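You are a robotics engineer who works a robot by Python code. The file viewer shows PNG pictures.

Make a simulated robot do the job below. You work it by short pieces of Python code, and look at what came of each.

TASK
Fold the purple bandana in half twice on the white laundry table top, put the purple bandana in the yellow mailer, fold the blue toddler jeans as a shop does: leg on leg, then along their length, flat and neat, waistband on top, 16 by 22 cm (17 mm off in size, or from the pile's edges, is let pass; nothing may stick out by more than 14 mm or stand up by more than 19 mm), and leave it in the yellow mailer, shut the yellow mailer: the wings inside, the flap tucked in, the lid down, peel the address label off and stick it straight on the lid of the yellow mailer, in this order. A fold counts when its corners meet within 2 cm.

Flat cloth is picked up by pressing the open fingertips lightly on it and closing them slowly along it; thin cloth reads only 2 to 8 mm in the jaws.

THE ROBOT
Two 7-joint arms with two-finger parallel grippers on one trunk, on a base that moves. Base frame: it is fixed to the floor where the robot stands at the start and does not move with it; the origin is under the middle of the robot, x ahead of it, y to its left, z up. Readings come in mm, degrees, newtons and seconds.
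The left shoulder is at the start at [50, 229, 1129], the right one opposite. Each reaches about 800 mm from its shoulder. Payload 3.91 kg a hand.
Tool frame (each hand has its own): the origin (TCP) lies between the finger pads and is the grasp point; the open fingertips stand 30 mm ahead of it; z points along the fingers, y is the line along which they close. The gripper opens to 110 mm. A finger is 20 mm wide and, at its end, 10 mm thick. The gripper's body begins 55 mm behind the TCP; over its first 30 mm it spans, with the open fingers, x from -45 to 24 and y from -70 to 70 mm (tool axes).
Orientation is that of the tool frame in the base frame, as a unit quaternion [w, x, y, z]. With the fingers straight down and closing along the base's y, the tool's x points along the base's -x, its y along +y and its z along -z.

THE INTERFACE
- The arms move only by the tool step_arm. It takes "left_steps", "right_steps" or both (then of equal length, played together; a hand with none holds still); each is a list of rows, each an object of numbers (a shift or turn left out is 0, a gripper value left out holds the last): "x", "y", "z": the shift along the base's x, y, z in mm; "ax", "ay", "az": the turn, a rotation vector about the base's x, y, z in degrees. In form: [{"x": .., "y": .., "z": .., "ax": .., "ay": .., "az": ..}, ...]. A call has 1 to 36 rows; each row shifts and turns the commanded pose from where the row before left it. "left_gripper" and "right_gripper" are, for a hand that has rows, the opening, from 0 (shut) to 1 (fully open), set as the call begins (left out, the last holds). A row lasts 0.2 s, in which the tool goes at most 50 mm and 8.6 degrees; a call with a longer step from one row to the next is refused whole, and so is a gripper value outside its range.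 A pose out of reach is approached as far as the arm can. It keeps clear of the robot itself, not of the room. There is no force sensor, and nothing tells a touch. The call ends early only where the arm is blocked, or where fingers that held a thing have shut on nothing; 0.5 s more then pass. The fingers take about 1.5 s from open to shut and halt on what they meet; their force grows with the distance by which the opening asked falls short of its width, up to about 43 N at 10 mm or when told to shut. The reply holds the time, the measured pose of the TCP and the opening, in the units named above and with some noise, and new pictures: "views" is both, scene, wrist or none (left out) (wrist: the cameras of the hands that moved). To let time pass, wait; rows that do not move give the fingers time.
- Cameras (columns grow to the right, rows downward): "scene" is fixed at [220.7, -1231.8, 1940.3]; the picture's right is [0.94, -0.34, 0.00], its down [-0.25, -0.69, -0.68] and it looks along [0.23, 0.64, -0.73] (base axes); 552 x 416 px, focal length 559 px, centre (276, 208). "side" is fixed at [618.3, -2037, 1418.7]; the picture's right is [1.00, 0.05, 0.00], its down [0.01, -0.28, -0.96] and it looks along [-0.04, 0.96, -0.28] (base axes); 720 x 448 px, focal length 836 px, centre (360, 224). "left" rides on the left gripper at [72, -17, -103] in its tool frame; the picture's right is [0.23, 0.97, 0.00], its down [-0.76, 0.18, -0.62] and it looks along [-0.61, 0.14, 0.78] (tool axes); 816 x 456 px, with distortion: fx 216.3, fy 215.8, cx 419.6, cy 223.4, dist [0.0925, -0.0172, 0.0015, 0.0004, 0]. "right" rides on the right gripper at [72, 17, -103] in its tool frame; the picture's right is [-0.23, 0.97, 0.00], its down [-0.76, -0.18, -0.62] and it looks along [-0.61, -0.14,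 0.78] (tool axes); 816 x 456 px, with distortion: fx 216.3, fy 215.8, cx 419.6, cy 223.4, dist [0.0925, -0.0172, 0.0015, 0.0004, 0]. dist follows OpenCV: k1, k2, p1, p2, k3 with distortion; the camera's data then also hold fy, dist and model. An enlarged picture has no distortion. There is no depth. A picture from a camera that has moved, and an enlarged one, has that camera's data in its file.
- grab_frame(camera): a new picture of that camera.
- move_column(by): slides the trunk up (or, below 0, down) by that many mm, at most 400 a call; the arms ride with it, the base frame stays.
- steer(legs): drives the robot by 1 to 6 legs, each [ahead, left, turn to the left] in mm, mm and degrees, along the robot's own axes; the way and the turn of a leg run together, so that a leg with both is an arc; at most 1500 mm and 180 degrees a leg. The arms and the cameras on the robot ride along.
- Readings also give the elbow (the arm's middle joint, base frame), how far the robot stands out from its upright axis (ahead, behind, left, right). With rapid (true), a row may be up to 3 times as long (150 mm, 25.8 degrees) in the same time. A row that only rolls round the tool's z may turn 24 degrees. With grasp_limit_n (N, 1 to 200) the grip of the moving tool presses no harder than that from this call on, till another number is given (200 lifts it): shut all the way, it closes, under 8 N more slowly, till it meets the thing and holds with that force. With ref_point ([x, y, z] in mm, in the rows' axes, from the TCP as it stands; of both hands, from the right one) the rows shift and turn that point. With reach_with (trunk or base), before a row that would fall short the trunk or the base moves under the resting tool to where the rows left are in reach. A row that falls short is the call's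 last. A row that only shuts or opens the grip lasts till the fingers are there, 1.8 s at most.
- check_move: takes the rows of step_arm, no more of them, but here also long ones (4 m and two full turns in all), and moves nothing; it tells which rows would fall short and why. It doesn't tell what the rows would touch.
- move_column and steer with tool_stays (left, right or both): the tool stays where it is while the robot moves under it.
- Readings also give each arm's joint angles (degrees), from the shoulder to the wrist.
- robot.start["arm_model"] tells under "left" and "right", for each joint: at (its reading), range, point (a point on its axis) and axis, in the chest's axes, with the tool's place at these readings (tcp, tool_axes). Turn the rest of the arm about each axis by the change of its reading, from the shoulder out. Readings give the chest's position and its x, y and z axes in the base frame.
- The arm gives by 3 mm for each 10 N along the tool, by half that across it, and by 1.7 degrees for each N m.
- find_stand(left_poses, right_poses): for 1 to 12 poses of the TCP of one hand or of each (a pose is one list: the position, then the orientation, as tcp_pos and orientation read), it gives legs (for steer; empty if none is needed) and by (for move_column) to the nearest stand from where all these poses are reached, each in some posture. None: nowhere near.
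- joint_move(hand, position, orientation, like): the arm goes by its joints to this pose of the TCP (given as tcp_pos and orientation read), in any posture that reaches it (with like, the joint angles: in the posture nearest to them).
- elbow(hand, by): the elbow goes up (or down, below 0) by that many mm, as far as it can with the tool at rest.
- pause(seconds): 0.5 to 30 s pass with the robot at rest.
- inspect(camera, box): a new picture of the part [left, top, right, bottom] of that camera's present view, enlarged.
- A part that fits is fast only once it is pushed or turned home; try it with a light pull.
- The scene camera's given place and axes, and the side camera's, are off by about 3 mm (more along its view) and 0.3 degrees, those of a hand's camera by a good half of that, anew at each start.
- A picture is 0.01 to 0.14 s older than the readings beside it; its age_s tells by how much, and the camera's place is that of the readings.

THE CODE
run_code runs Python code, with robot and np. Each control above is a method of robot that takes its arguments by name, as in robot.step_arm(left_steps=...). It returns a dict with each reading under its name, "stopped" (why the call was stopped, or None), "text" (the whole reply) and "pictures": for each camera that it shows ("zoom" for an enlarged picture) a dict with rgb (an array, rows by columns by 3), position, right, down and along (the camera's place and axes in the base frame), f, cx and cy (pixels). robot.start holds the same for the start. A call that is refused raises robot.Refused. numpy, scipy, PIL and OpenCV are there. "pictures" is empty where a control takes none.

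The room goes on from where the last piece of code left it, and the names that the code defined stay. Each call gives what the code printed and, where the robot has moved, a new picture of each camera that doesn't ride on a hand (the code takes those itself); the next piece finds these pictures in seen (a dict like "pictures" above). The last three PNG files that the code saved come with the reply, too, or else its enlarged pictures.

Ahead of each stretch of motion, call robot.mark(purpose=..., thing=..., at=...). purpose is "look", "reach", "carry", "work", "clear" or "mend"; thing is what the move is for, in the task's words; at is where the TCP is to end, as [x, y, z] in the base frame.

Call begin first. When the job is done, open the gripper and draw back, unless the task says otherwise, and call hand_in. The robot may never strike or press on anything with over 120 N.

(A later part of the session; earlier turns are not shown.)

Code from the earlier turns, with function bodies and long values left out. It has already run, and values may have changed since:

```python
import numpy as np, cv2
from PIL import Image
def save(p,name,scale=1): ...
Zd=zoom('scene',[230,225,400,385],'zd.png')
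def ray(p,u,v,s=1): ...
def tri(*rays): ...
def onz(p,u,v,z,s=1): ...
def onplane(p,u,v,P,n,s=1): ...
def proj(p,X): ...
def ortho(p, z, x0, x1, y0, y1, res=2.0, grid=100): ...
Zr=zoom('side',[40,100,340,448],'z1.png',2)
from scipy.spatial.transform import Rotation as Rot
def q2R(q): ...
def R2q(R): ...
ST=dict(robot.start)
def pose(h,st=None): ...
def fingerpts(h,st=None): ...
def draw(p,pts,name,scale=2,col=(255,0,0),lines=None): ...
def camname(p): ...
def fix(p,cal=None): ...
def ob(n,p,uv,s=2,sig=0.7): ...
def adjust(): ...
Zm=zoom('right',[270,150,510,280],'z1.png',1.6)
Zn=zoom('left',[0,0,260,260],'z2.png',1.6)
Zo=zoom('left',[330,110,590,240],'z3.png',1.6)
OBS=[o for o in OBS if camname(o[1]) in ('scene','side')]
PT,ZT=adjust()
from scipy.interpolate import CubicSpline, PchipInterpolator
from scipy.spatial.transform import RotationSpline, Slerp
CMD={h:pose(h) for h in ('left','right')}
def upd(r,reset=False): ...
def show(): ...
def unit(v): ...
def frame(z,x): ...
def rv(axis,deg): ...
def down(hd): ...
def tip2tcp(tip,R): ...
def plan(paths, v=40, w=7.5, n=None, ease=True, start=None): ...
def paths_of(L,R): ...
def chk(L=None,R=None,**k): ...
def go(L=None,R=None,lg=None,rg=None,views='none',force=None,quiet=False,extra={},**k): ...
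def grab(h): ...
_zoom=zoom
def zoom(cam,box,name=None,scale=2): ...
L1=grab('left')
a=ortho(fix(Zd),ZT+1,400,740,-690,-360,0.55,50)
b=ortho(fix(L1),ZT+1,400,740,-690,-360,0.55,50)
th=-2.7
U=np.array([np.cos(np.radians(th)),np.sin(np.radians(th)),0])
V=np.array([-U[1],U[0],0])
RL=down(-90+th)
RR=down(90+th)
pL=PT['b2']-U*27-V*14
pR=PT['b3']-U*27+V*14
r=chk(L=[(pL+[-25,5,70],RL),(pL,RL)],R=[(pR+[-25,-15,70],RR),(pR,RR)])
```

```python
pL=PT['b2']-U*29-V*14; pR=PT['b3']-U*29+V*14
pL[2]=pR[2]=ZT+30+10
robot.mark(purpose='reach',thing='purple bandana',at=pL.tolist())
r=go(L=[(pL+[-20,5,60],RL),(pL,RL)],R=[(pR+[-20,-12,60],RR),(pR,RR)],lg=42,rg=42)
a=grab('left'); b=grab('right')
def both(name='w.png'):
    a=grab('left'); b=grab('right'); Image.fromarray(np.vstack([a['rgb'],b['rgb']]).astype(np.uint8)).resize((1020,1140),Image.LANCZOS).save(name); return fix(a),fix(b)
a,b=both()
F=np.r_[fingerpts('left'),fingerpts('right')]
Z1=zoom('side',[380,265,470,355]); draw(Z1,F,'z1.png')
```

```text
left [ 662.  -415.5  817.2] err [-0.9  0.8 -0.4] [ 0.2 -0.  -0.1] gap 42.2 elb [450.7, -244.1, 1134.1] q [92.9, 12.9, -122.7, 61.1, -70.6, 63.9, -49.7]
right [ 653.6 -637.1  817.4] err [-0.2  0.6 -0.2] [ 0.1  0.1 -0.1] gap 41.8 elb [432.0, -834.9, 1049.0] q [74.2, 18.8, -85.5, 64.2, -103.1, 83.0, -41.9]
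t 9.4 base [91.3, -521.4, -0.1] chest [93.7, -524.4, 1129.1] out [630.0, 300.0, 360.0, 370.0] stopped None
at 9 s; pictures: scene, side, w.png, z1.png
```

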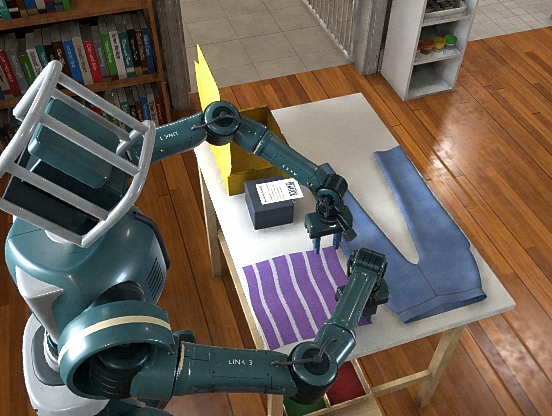

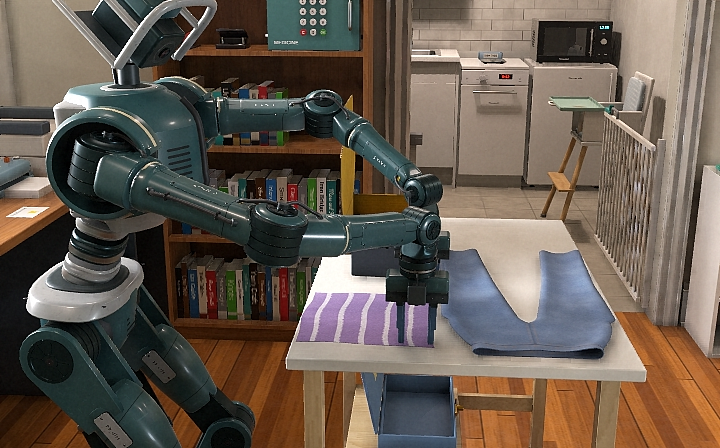

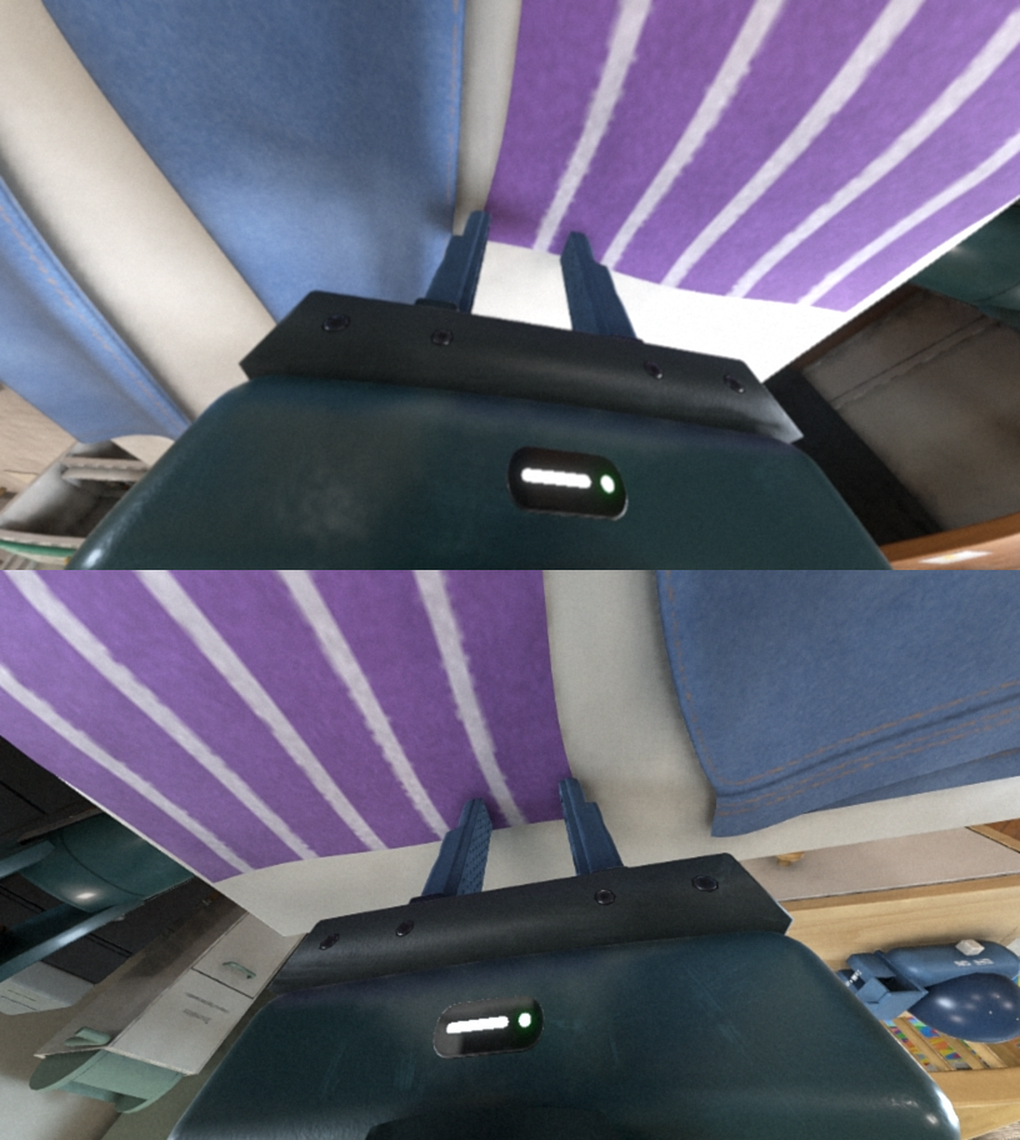

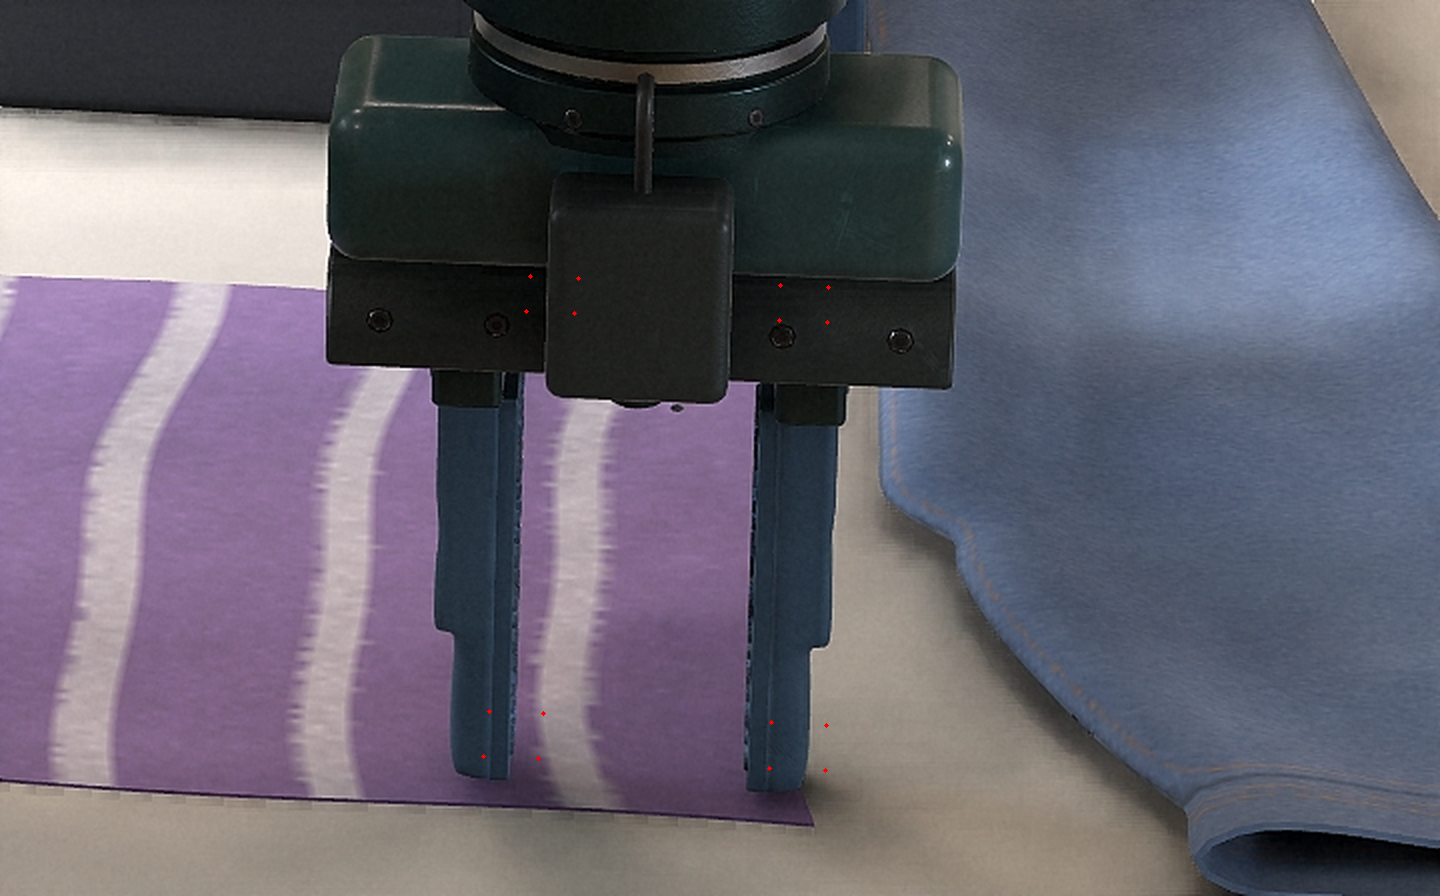

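```python
pL2=pL+[1,0,-10]; pR2=pR+[2,0,-7]
r=go(L=[(pL2,RL)],R=[(pR2,RR)],n=3)
F=np.r_[fingerpts('left'),fingerpts('right')]
Z1=zoom('side',[385,310,460,357]); draw(Z1,F,'z1.png')
Z2=zoom('scene',[295,215,365,268]); draw(Z2,F,'z2.png')
```

```text
left [ 663.6 -415.9  808.2] err [-0.3  0.4  0.6] [ 0.2 -0.  -0.1] gap 42.2 elb [450.9, -248.0, 1126.0] q [91.5, 12.2, -122.8, 59.4, -70.8, 63.4, -50.4]
right [ 655.7 -636.9  816.3] err [-0.1  0.8  5.7] [-0.  -0.2 -0.1] gap 41.5 elb [432.0, -833.1, 1048.0] q [74.1, 18.3, -85.6, 63.2, -103.3, 82.6, -42.3]
t 11.0 base [91.3, -521.4, -0.1] chest [92.7, -524.2, 1129.3] out [630.0, 300.0, 350.0, 370.0] stopped None
at 11 s; pictures: scene, side, z1.png, z2.png
```

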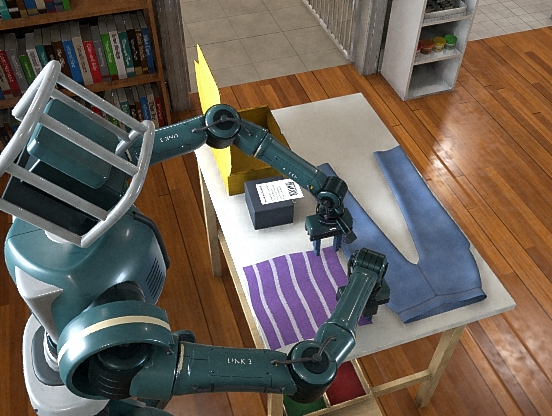

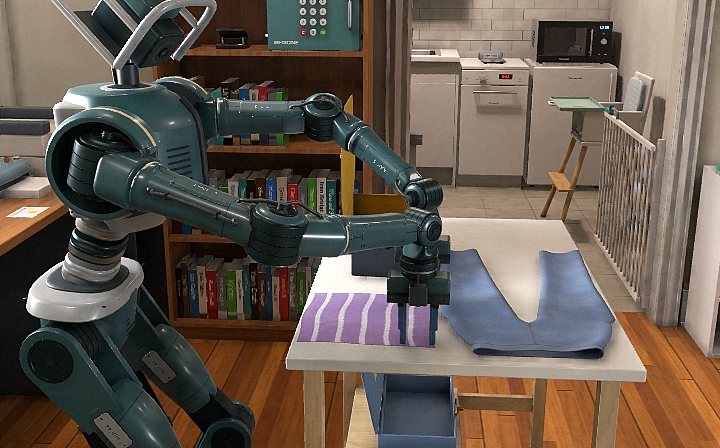

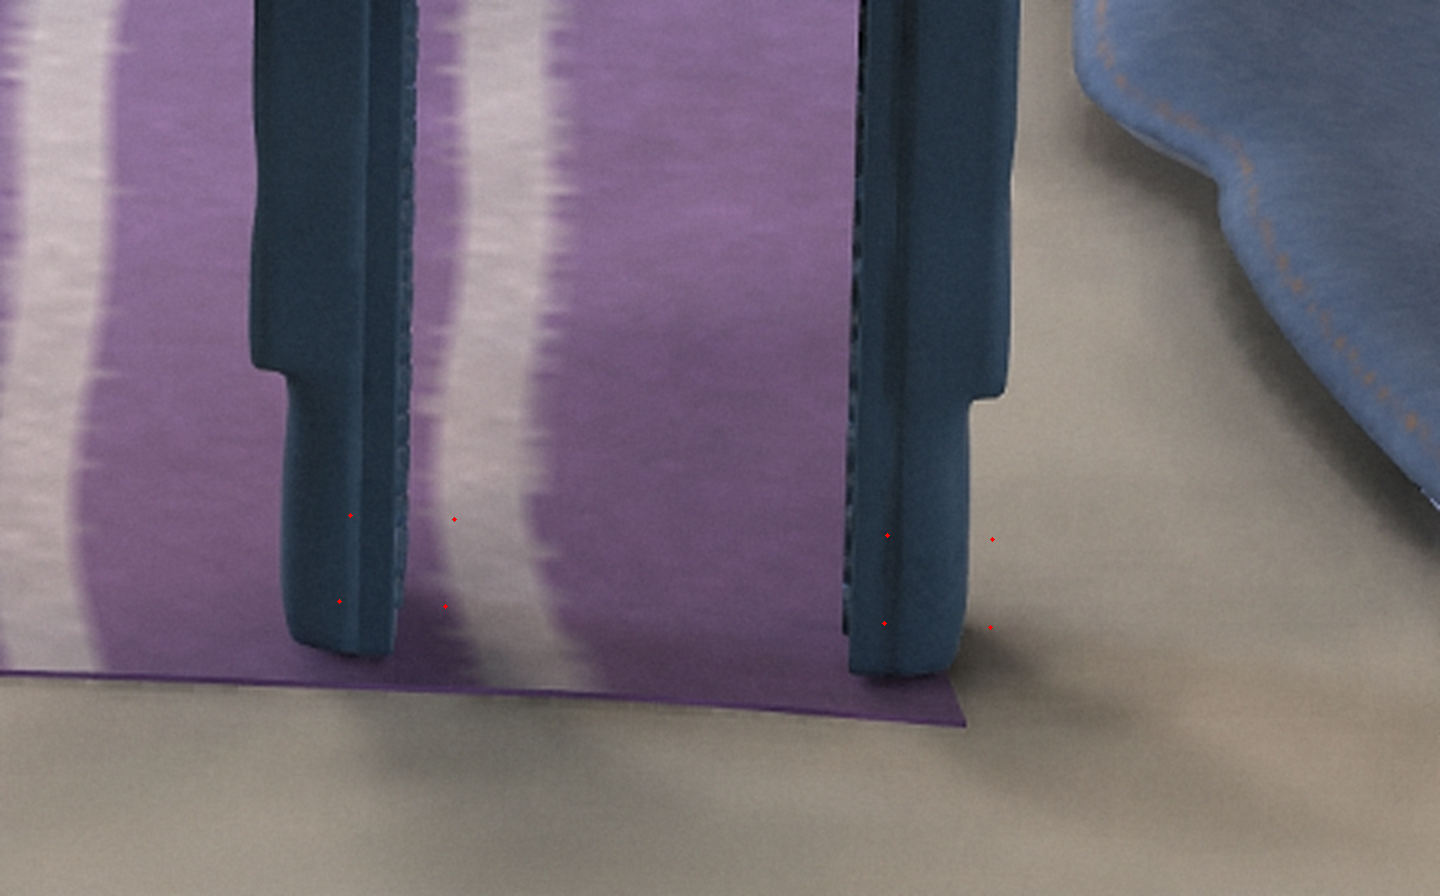

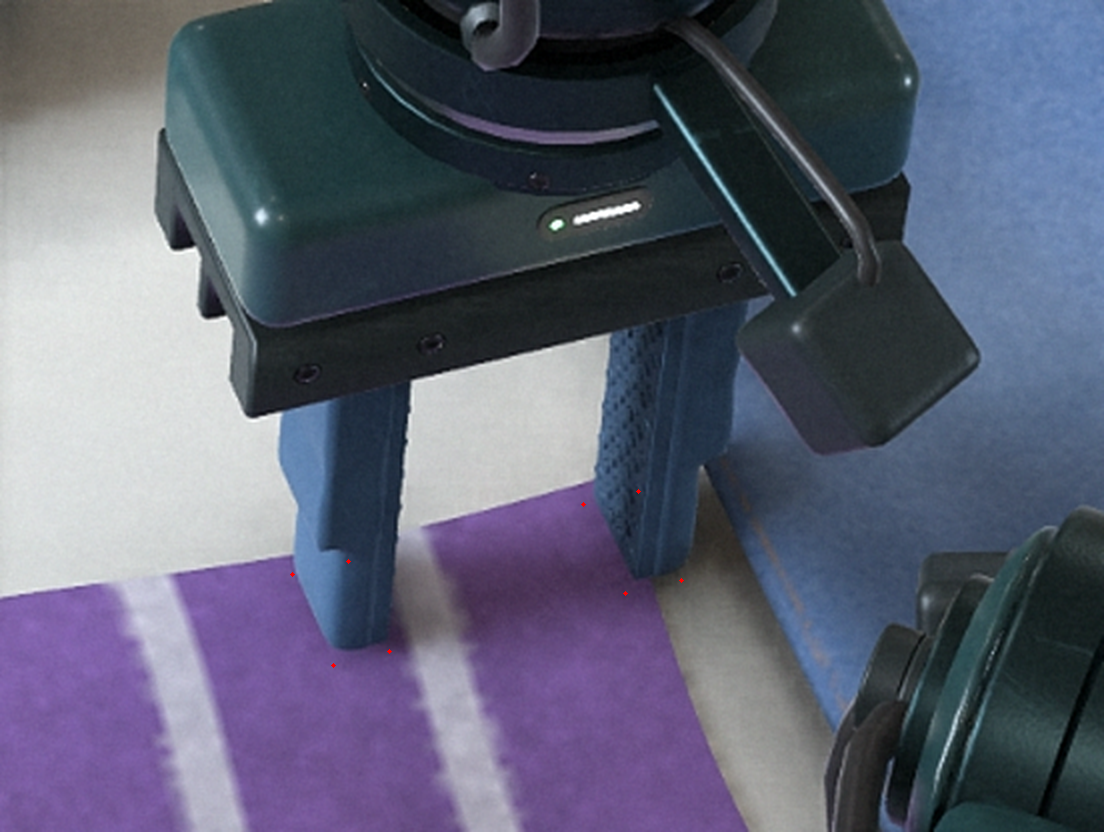

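```python
pL3=pL2+[-5,-1,-2]; pR3=pR2+[0,0,3]
r=go(L=[(pL2+[-2.5,-0.5,2.5],RL),(pL3,RL)],R=[(pR2+[0,0,2],RR),(pR3,RR)],n=3,ease=False)
```

```text
left [ 660.4 -417.1  808.2] err [1.5 0.2 2.6] [-0.  -0.2 -0.1] gap 42.2 elb [451.0, -244.9, 1128.0] q [91.8, 12.6, -122.9, 60.8, -71.1, 63.0, -49.4]
right [ 656.  -636.9  816.4] err [0.2 0.8 2.8] [ 0.   0.  -0.1] gap 41.5 elb [432.1, -833.0, 1049.0] q [74.1, 18.3, -85.6, 63.1, -103.2, 82.7, -42.4]
t 11.8 base [91.3, -521.4, -0.1] chest [93.0, -524.3, 1129.3] out [620.0, 300.0, 360.0, 370.0] stopped None
at 12 s; pictures: scene, side
```

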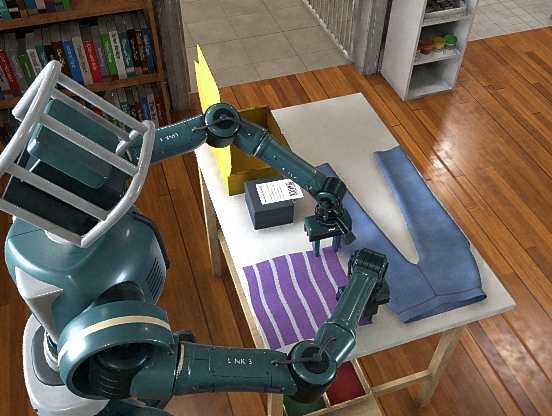

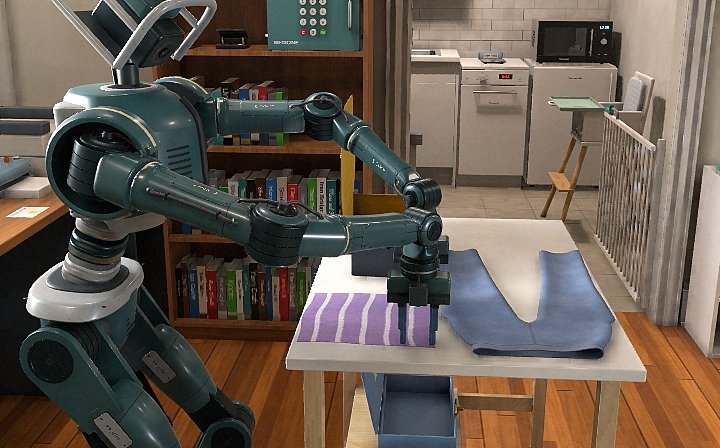

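```python
robot.mark(purpose='work',thing='purple bandana',at=CMD['left'][0].tolist())
def grip(lg=None,rg=None,n=1,force=None):
    a={}
    if lg is not None: a['left_steps']=[{'x':0}]*n; a['left_gripper']=lg/110
    if rg is not None: a['right_steps']=[{'x':0}]*n; a['right_gripper']=rg/110
    if force: a['grasp_limit_n']=force
    r=upd(robot.step_arm(**a)); show(); return r
grip(0,0)
a,b=both()
Z1=zoom('side',[290,280,460,365],'z1.png')
Z2=zoom('scene',[235,215,385,360],'z2.png')
```

```text
left [ 658.9 -417.7  808.1] err [ 0.  -0.4  2.5] [-0.2 -0.1 -0.1] gap 1.7 elb [451.0, -243.9, 1128.0] q [91.9, 12.8, -122.9, 61.3, -71.2, 62.8, -49.1]
right [ 655.8 -636.7  816.4] err [0.  1.  2.8] [-0.2 -0.2 -0.2] gap 1.7 elb [432.1, -833.0, 1049.0] q [74.2, 18.3, -85.7, 63.3, -103.4, 82.7, -41.9]
t 13.4 base [91.3, -521.4, -0.1] chest [92.9, -524.4, 1129.3] out [620.0, 300.0, 360.0, 370.0] stopped None
at 13 s; pictures: scene, side, w.png, z1.png, z2.png
```

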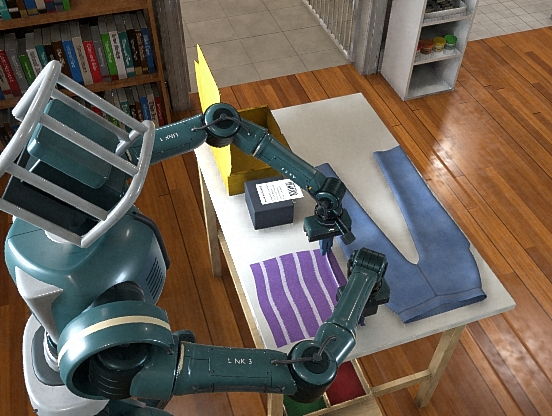

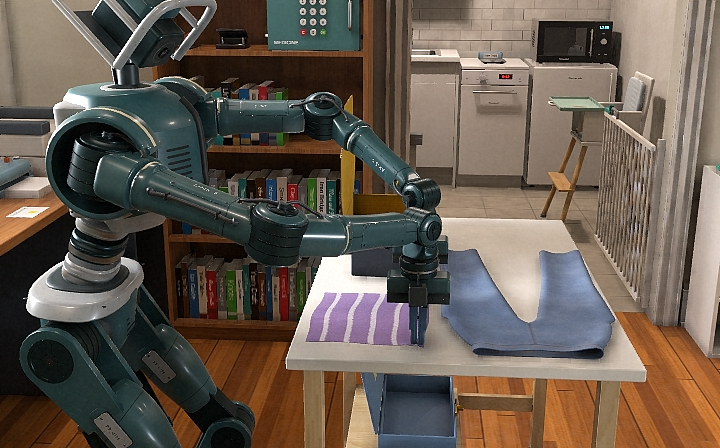

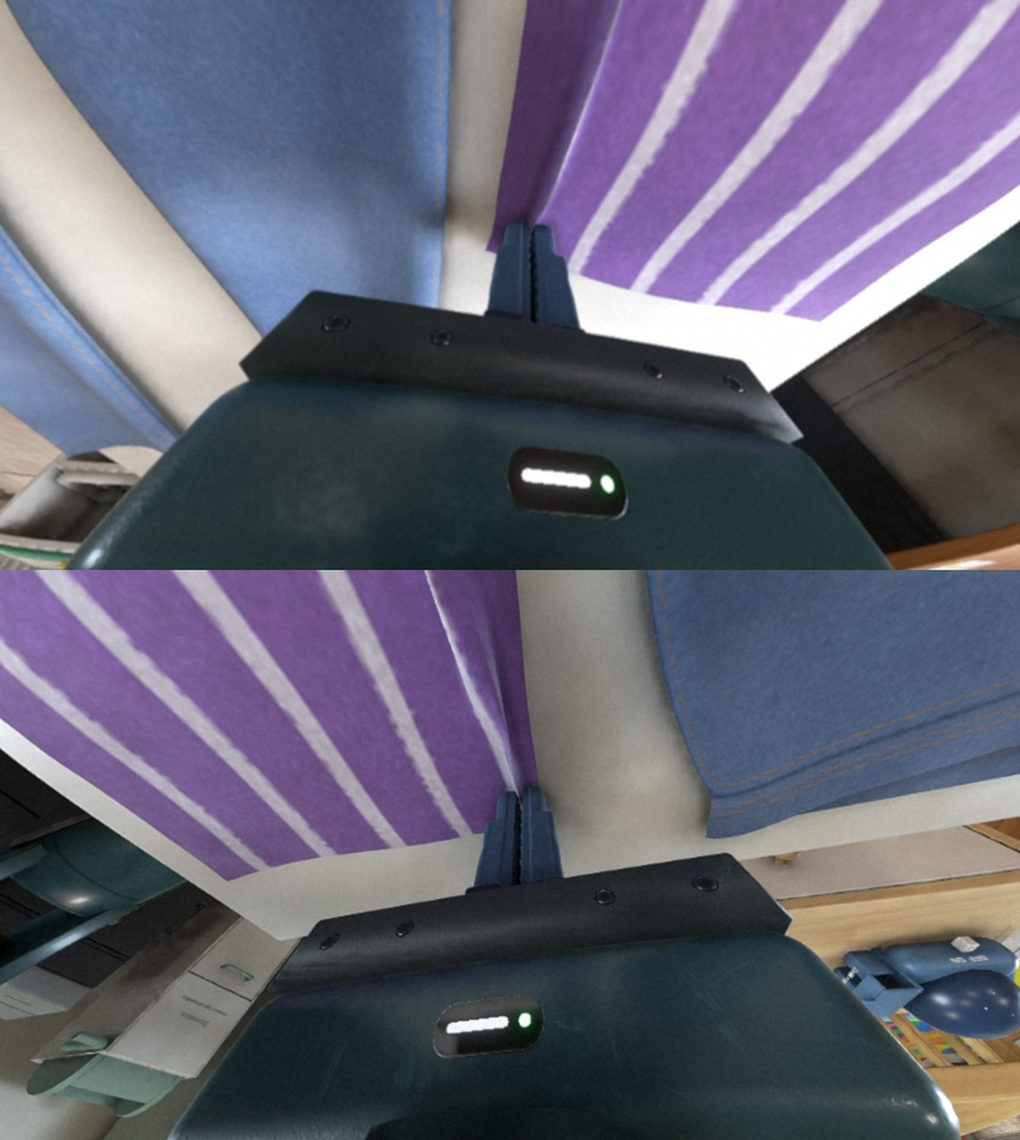

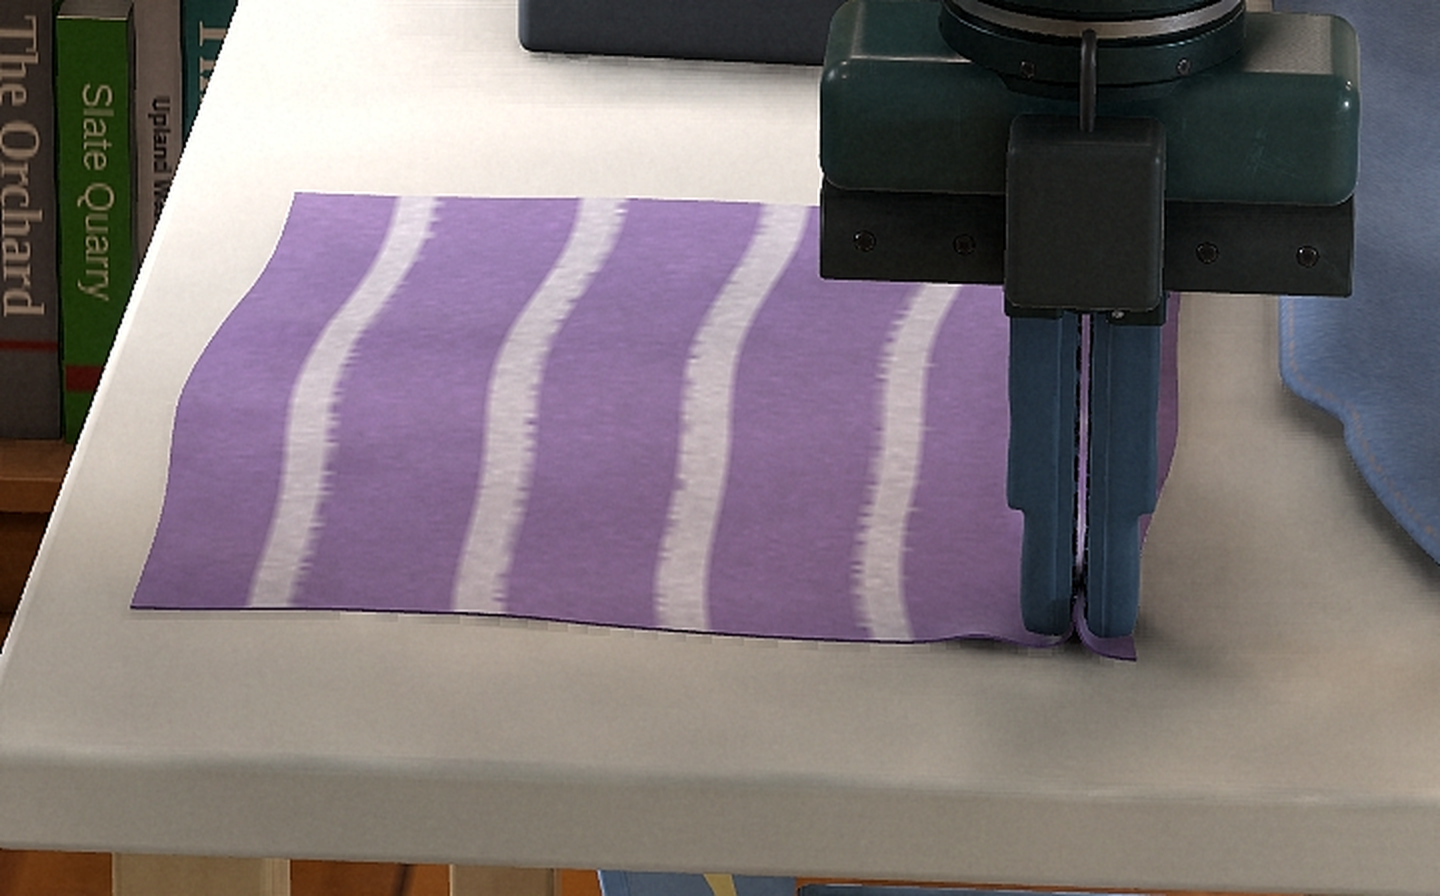

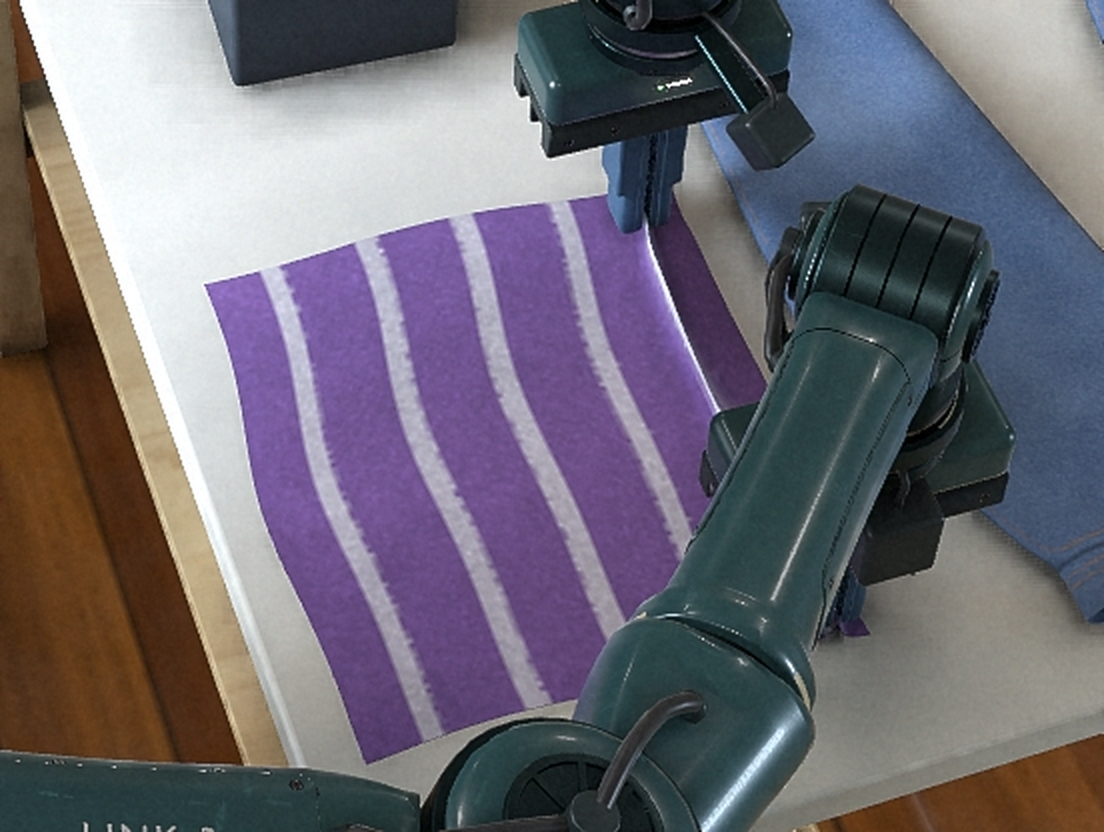

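```python
c1=onz(Z2,205,285,ZT+1.3,2); c4=onz(Z2,366,763,ZT+1.3,2); print(c1,c4, onz(Z1,295,192,ZT+1.3,2), onz(Z1,131,607,ZT+1.3,2))
OFF={'left':np.array([2.5,1,0.7]),'right':np.array([-4,0,-7.5])}   # true minus told
tl=pose('left')[0]+OFF['left']-[0,0,30]; tr=pose('right')[0]+OFF['right']-[0,0,30]
dl=252.6-(tl-c1)@U; dr=253-(tr-c4)@U
print(tl,tr,dl,dr,(tl-c1)@V,(tr-c4)@V)
el=c1+U*(dl-1)+V*((tl-c1)@V); er=c4+U*(dr-1)+V*((tr-c4)@V)
def arc(h,t0,e,R0_,axis,prof):
    ks=[]
    for f,z,a in prof:
        R=rv(axis,a)@R0_; t=t0+(e-t0)*f; t[2]=ZT+z
        ks.append((tip2tcp(t,R)-OFF[h],R))
    return ks
prof=[(0.03,12,0),(0.15,34,4),(0.35,54,14),(0.57,58,27),(0.82,38,40),(1.0,12,45)]
KL=arc('left',tl,el,RL,-V,prof); KR=arc('right',tr,er,RR,-V,prof)
print(KL[-1],KR[-1])
r=chk(L=KL,R=KR,v=16)
```

```text
[ 460.6 -389.   778.9] [ 447.7 -637.3  778.9] [ 460.3 -388.6  778.9] [ 447.2 -637.2  778.9]
[ 661.4 -416.7  778.8] [ 651.8 -636.7  778.9] 50.71806442297938 49.154840390687724 -18.21027423395031 10.213760514815158
(array([ 485.71539564, -409.53282138,  810.09880263]), array([[-4.71064507e-02, -7.06321804e-01,  7.06321804e-01],
       [-9.98889875e-01,  3.33092907e-02, -3.33092907e-02],
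       [-7.37061272e-17, -7.07106781e-01, -7.07106781e-01]])) (array([ 479.09286238, -628.36670293,  818.29880263]), array([[ 4.71064507e-02,  7.06321804e-01,  7.06321804e-01],
       [ 9.98889875e-01, -3.33092907e-02, -3.33092907e-02],
       [ 1.12560821e-17,  7.07106781e-01, -7.07106781e-01]]))
16 rows: every row is in reach
at 13 s; pictures: scene, side
```

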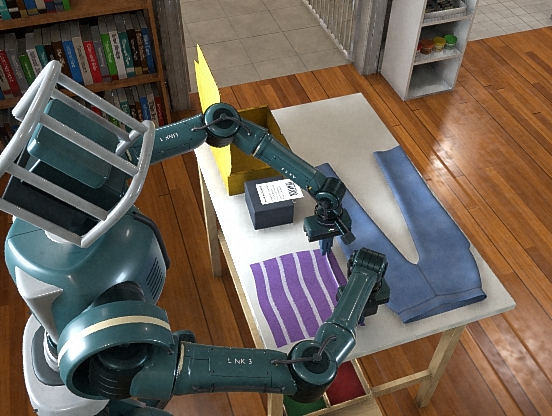

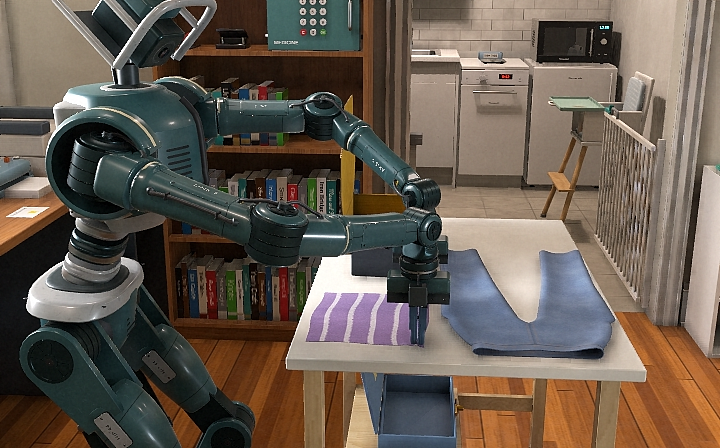

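```python
prof[-1]=(1.0,13,45)
KL=arc('left',tl,el+V*3.5,RL,-V,prof); KR=arc('right',tr,er+V*3.5,RR,-V,prof)
robot.mark(purpose='work',thing='purple bandana',at=KL[-1][0].tolist())
r=go(L=KL,R=KR,v=16)
a,b=both()
Z1=zoom('side',[275,280,425,365],'z1.png')
Z2=zoom('scene',[235,215,385,360],'z2.png')
```

```text
left [ 486.1 -406.   811.1] err [0.2 0.  0. ] [-0.2  0.  -0. ] gap 1.7 elb [432.1, -179.0, 1134.0] q [94.0, 24.7, -138.5, 129.7, -163.8, 77.5, 40.6]
right [ 479.6 -624.5  819.5] err [0.3 0.4 0.2] [ 0.1 -0.1  0.2] gap 2.0 elb [410.2, -895.0, 1054.8] q [76.4, 30.1, -117.5, 128.9, -164.0, 90.4, 25.9]
t 17.1 base [91.3, -521.4, -0.1] chest [93.8, -524.5, 1128.6] out [420.0, 300.0, 420.0, 440.0] stopped None
at 18 s; pictures: scene, side, w.png, z1.png, z2.png
```

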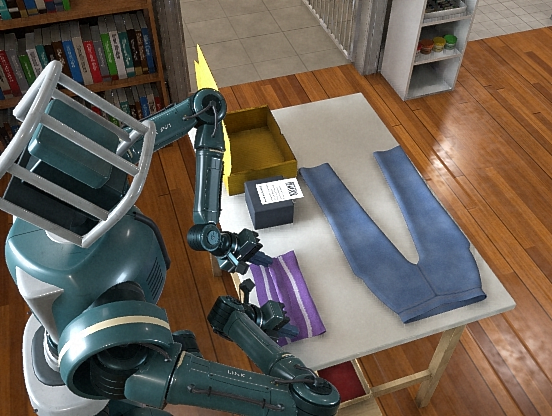

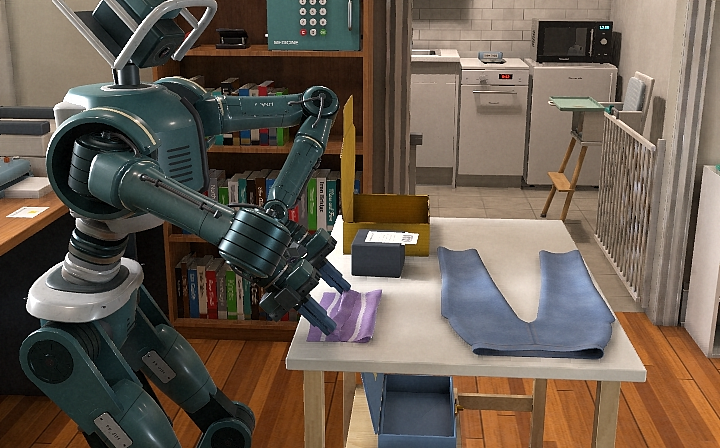

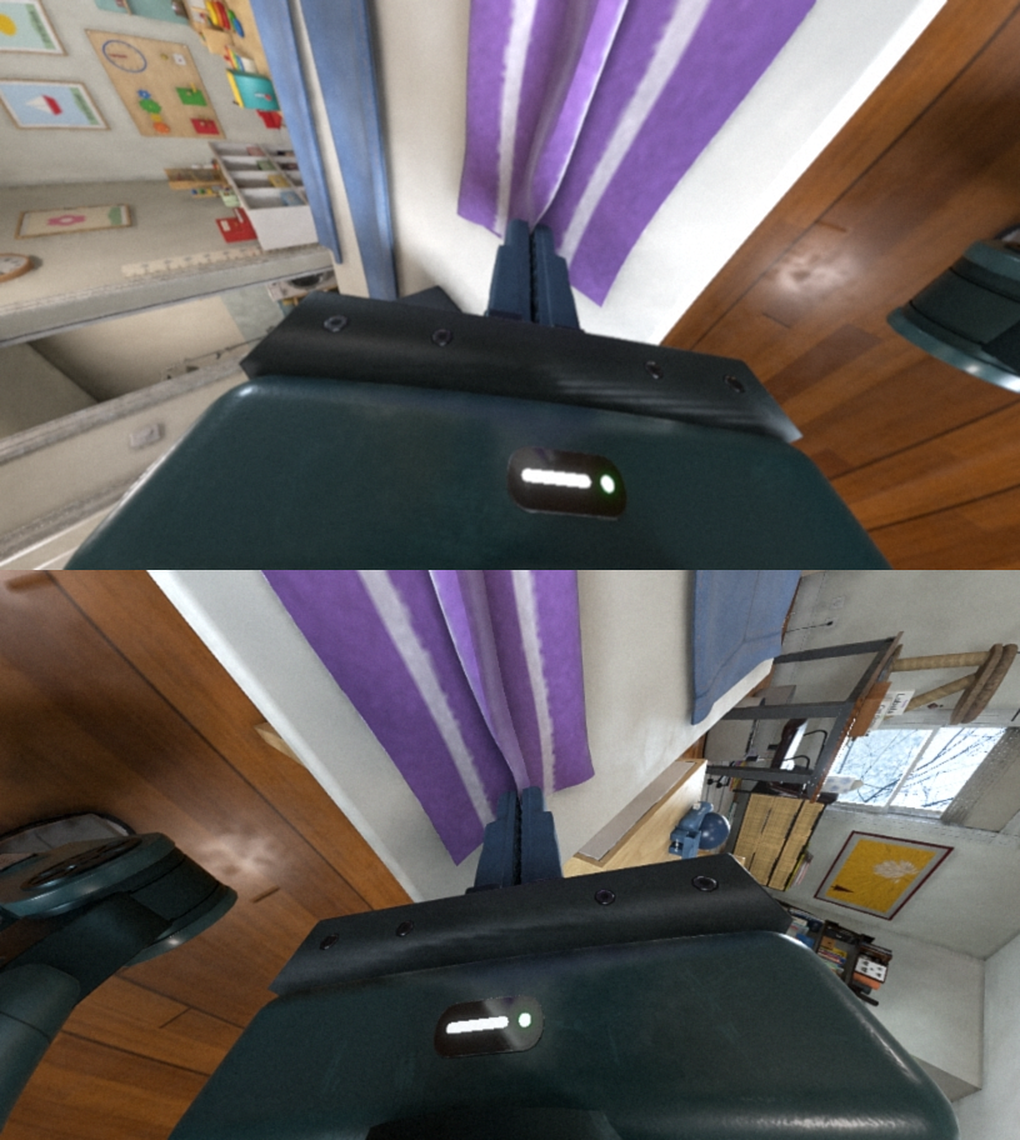

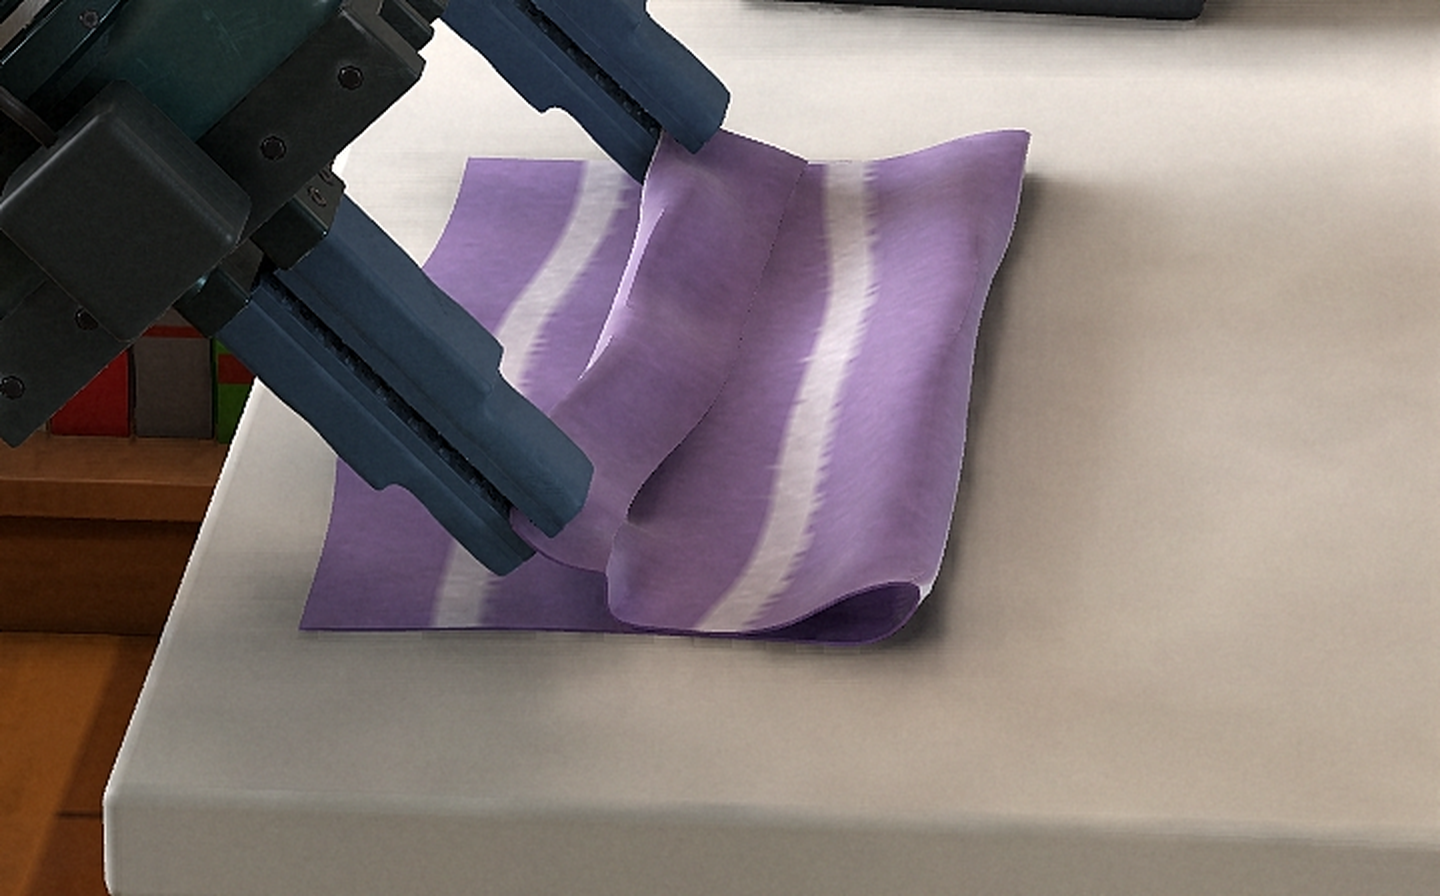

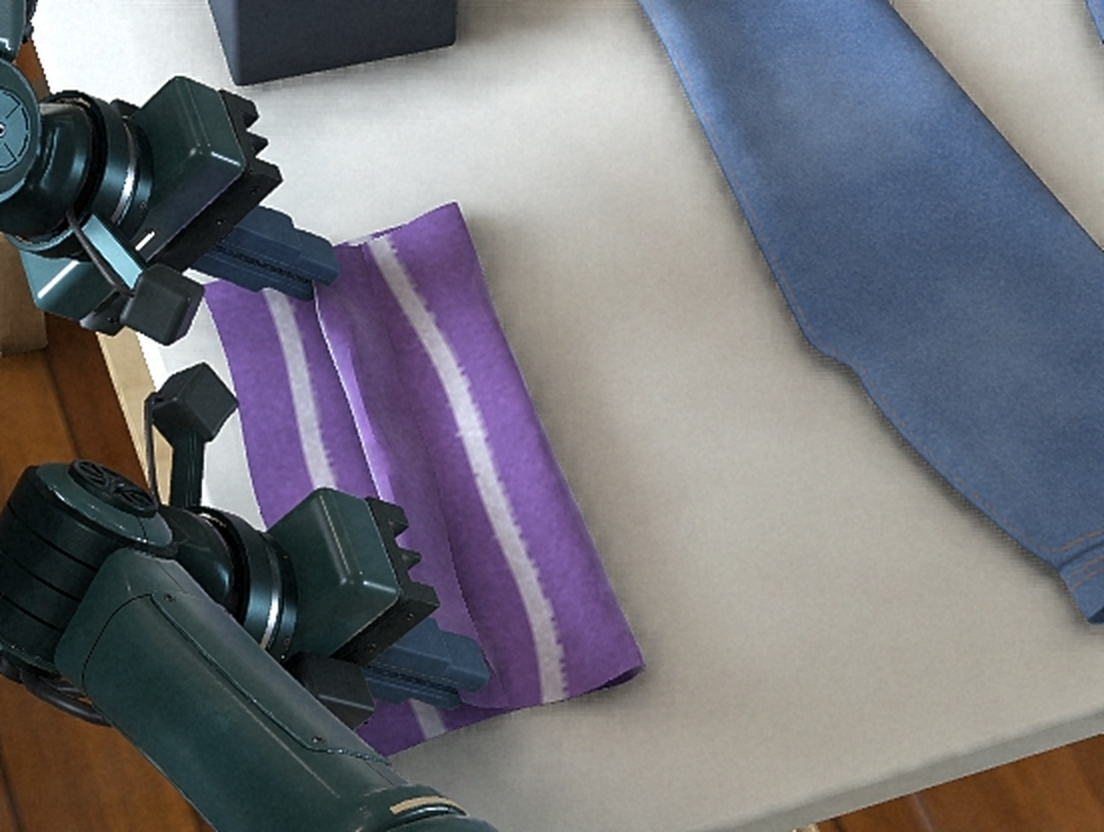

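```python
def rel(h,d,R=None): return (CMD[h][0]+np.array(d,float), CMD[h][1] if R is None else R)
robot.mark(purpose='clear',thing='purple bandana',at=rel('left',[-14,0,26])[0].tolist())
r=go(L=[rel('left',[-2,0,6]),rel('left',[-14,0,26])],R=[rel('right',[-2,0,6]),rel('right',[-14,0,26])],lg=14,rg=14,n=4,ease=False)
Z1=zoom('side',[275,280,425,365],'z1.png')
Z2=zoom('scene',[235,215,385,360],'z2.png')
```

```text
left [ 471.9 -405.8  837.2] err [0.  0.2 0.1] [-0.1  0.1 -0.1] gap 13.9 elb [429.3, -174.1, 1148.2] q [96.8, 25.8, -136.7, 135.1, -160.9, 80.6, 39.8]
right [ 465.2 -624.9  846.1] err [-0.1 -0.   0.8] [ 0.  -0.   0.3] gap 13.9 elb [411.0, -897.0, 1062.9] q [78.1, 30.6, -115.3, 134.2, -161.2, 94.8, 25.6]
t 19.7 base [91.3, -521.4, -0.1] chest [93.7, -524.5, 1128.7] out [420.0, 300.0, 420.0, 440.0] stopped None
at 20 s; pictures: scene, side, z1.png, z2.png
```

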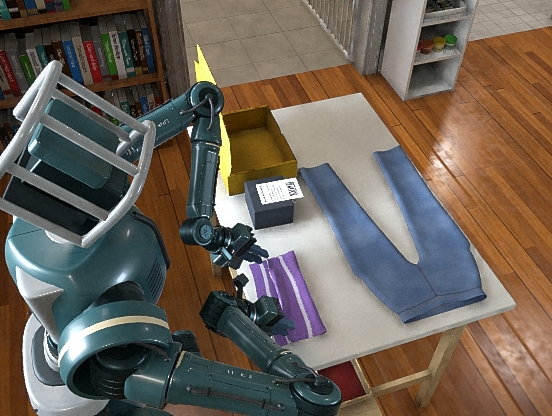

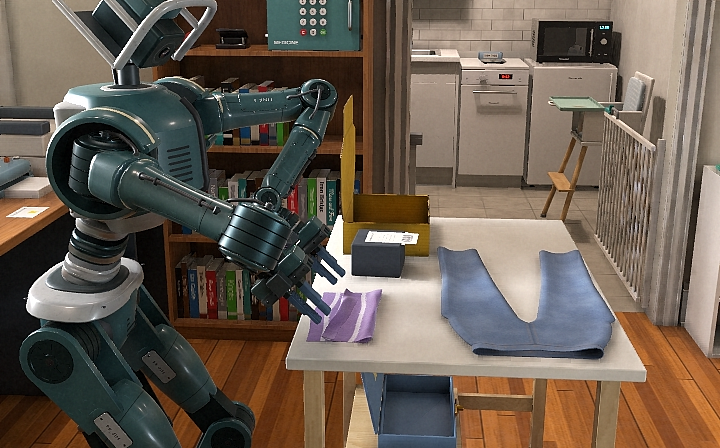

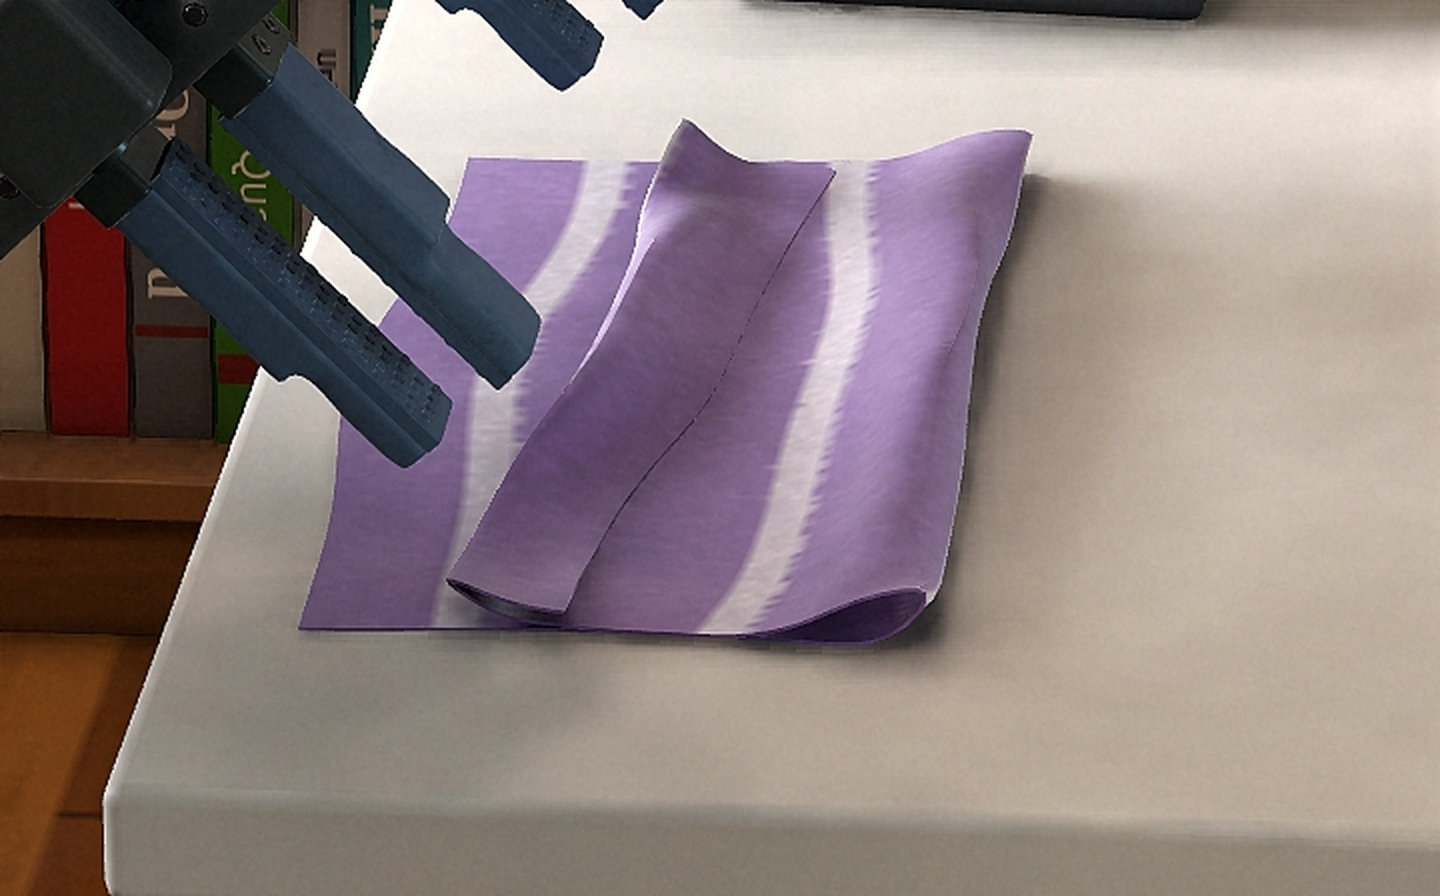

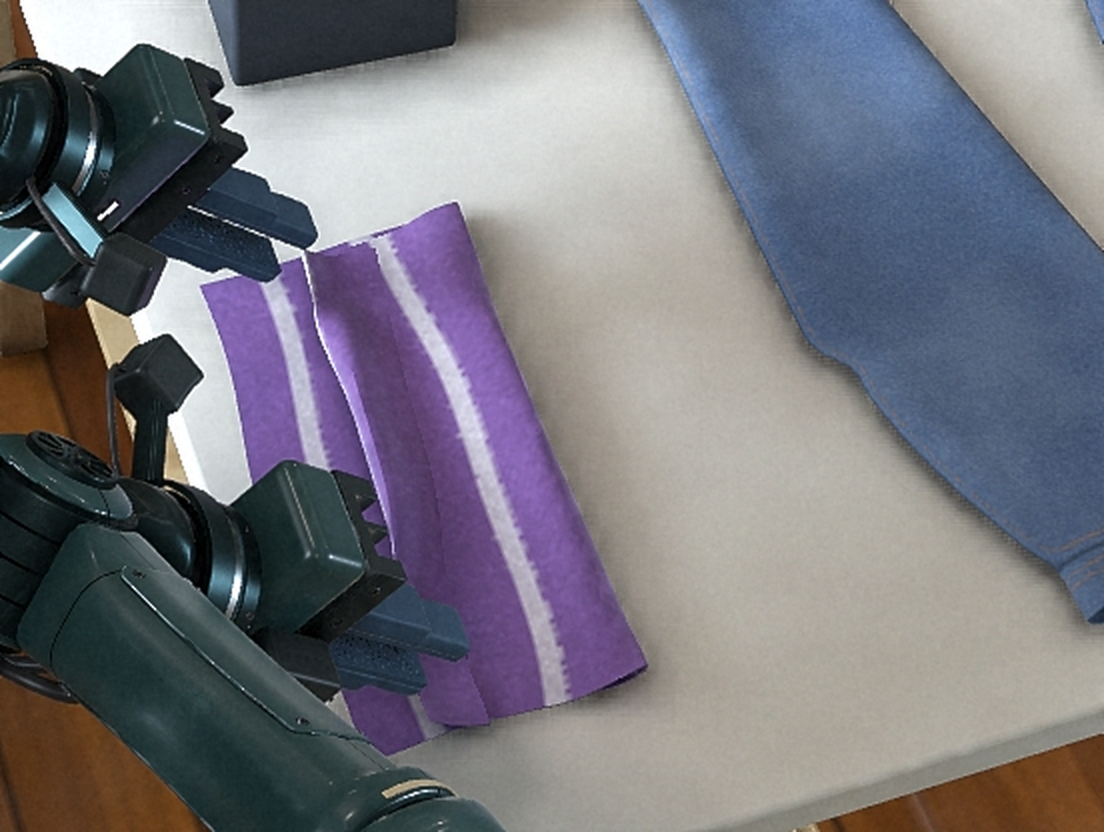

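```python
a,b=both()
o1=ortho(Z2,ZT+3,420,620,-670,-360,0.55,20); o2=ortho(a,ZT+3,420,620,-670,-360,0.55,20); o3=ortho(b,ZT+3,420,620,-670,-360,0.55,20); o4=ortho(Z1,ZT+3,420,620,-670,-360,0.55,20)
Image.fromarray(np.vstack([np.hstack([o1,o4]),np.hstack([o2,o3])])).save('o1.png')
print(tri(ray(Z1,835,172,2),ray(Z2,376,252,2)), tri(ray(Z1,567,612,2),ray(Z2,488,725,2)), tri(ray(Z1,683,120,2),ray(Z2,304,251,2)))
```

```text
(array([ 539.2, -398.8,  781. ]), [0.2, 0.2]) (array([ 499.3, -640.6,  784.7]), [0.8, 0.8]) (array([ 506. , -394.7,  791. ]), [0.0, 0.0])
at 20 s; pictures: w.png, o1.png
```

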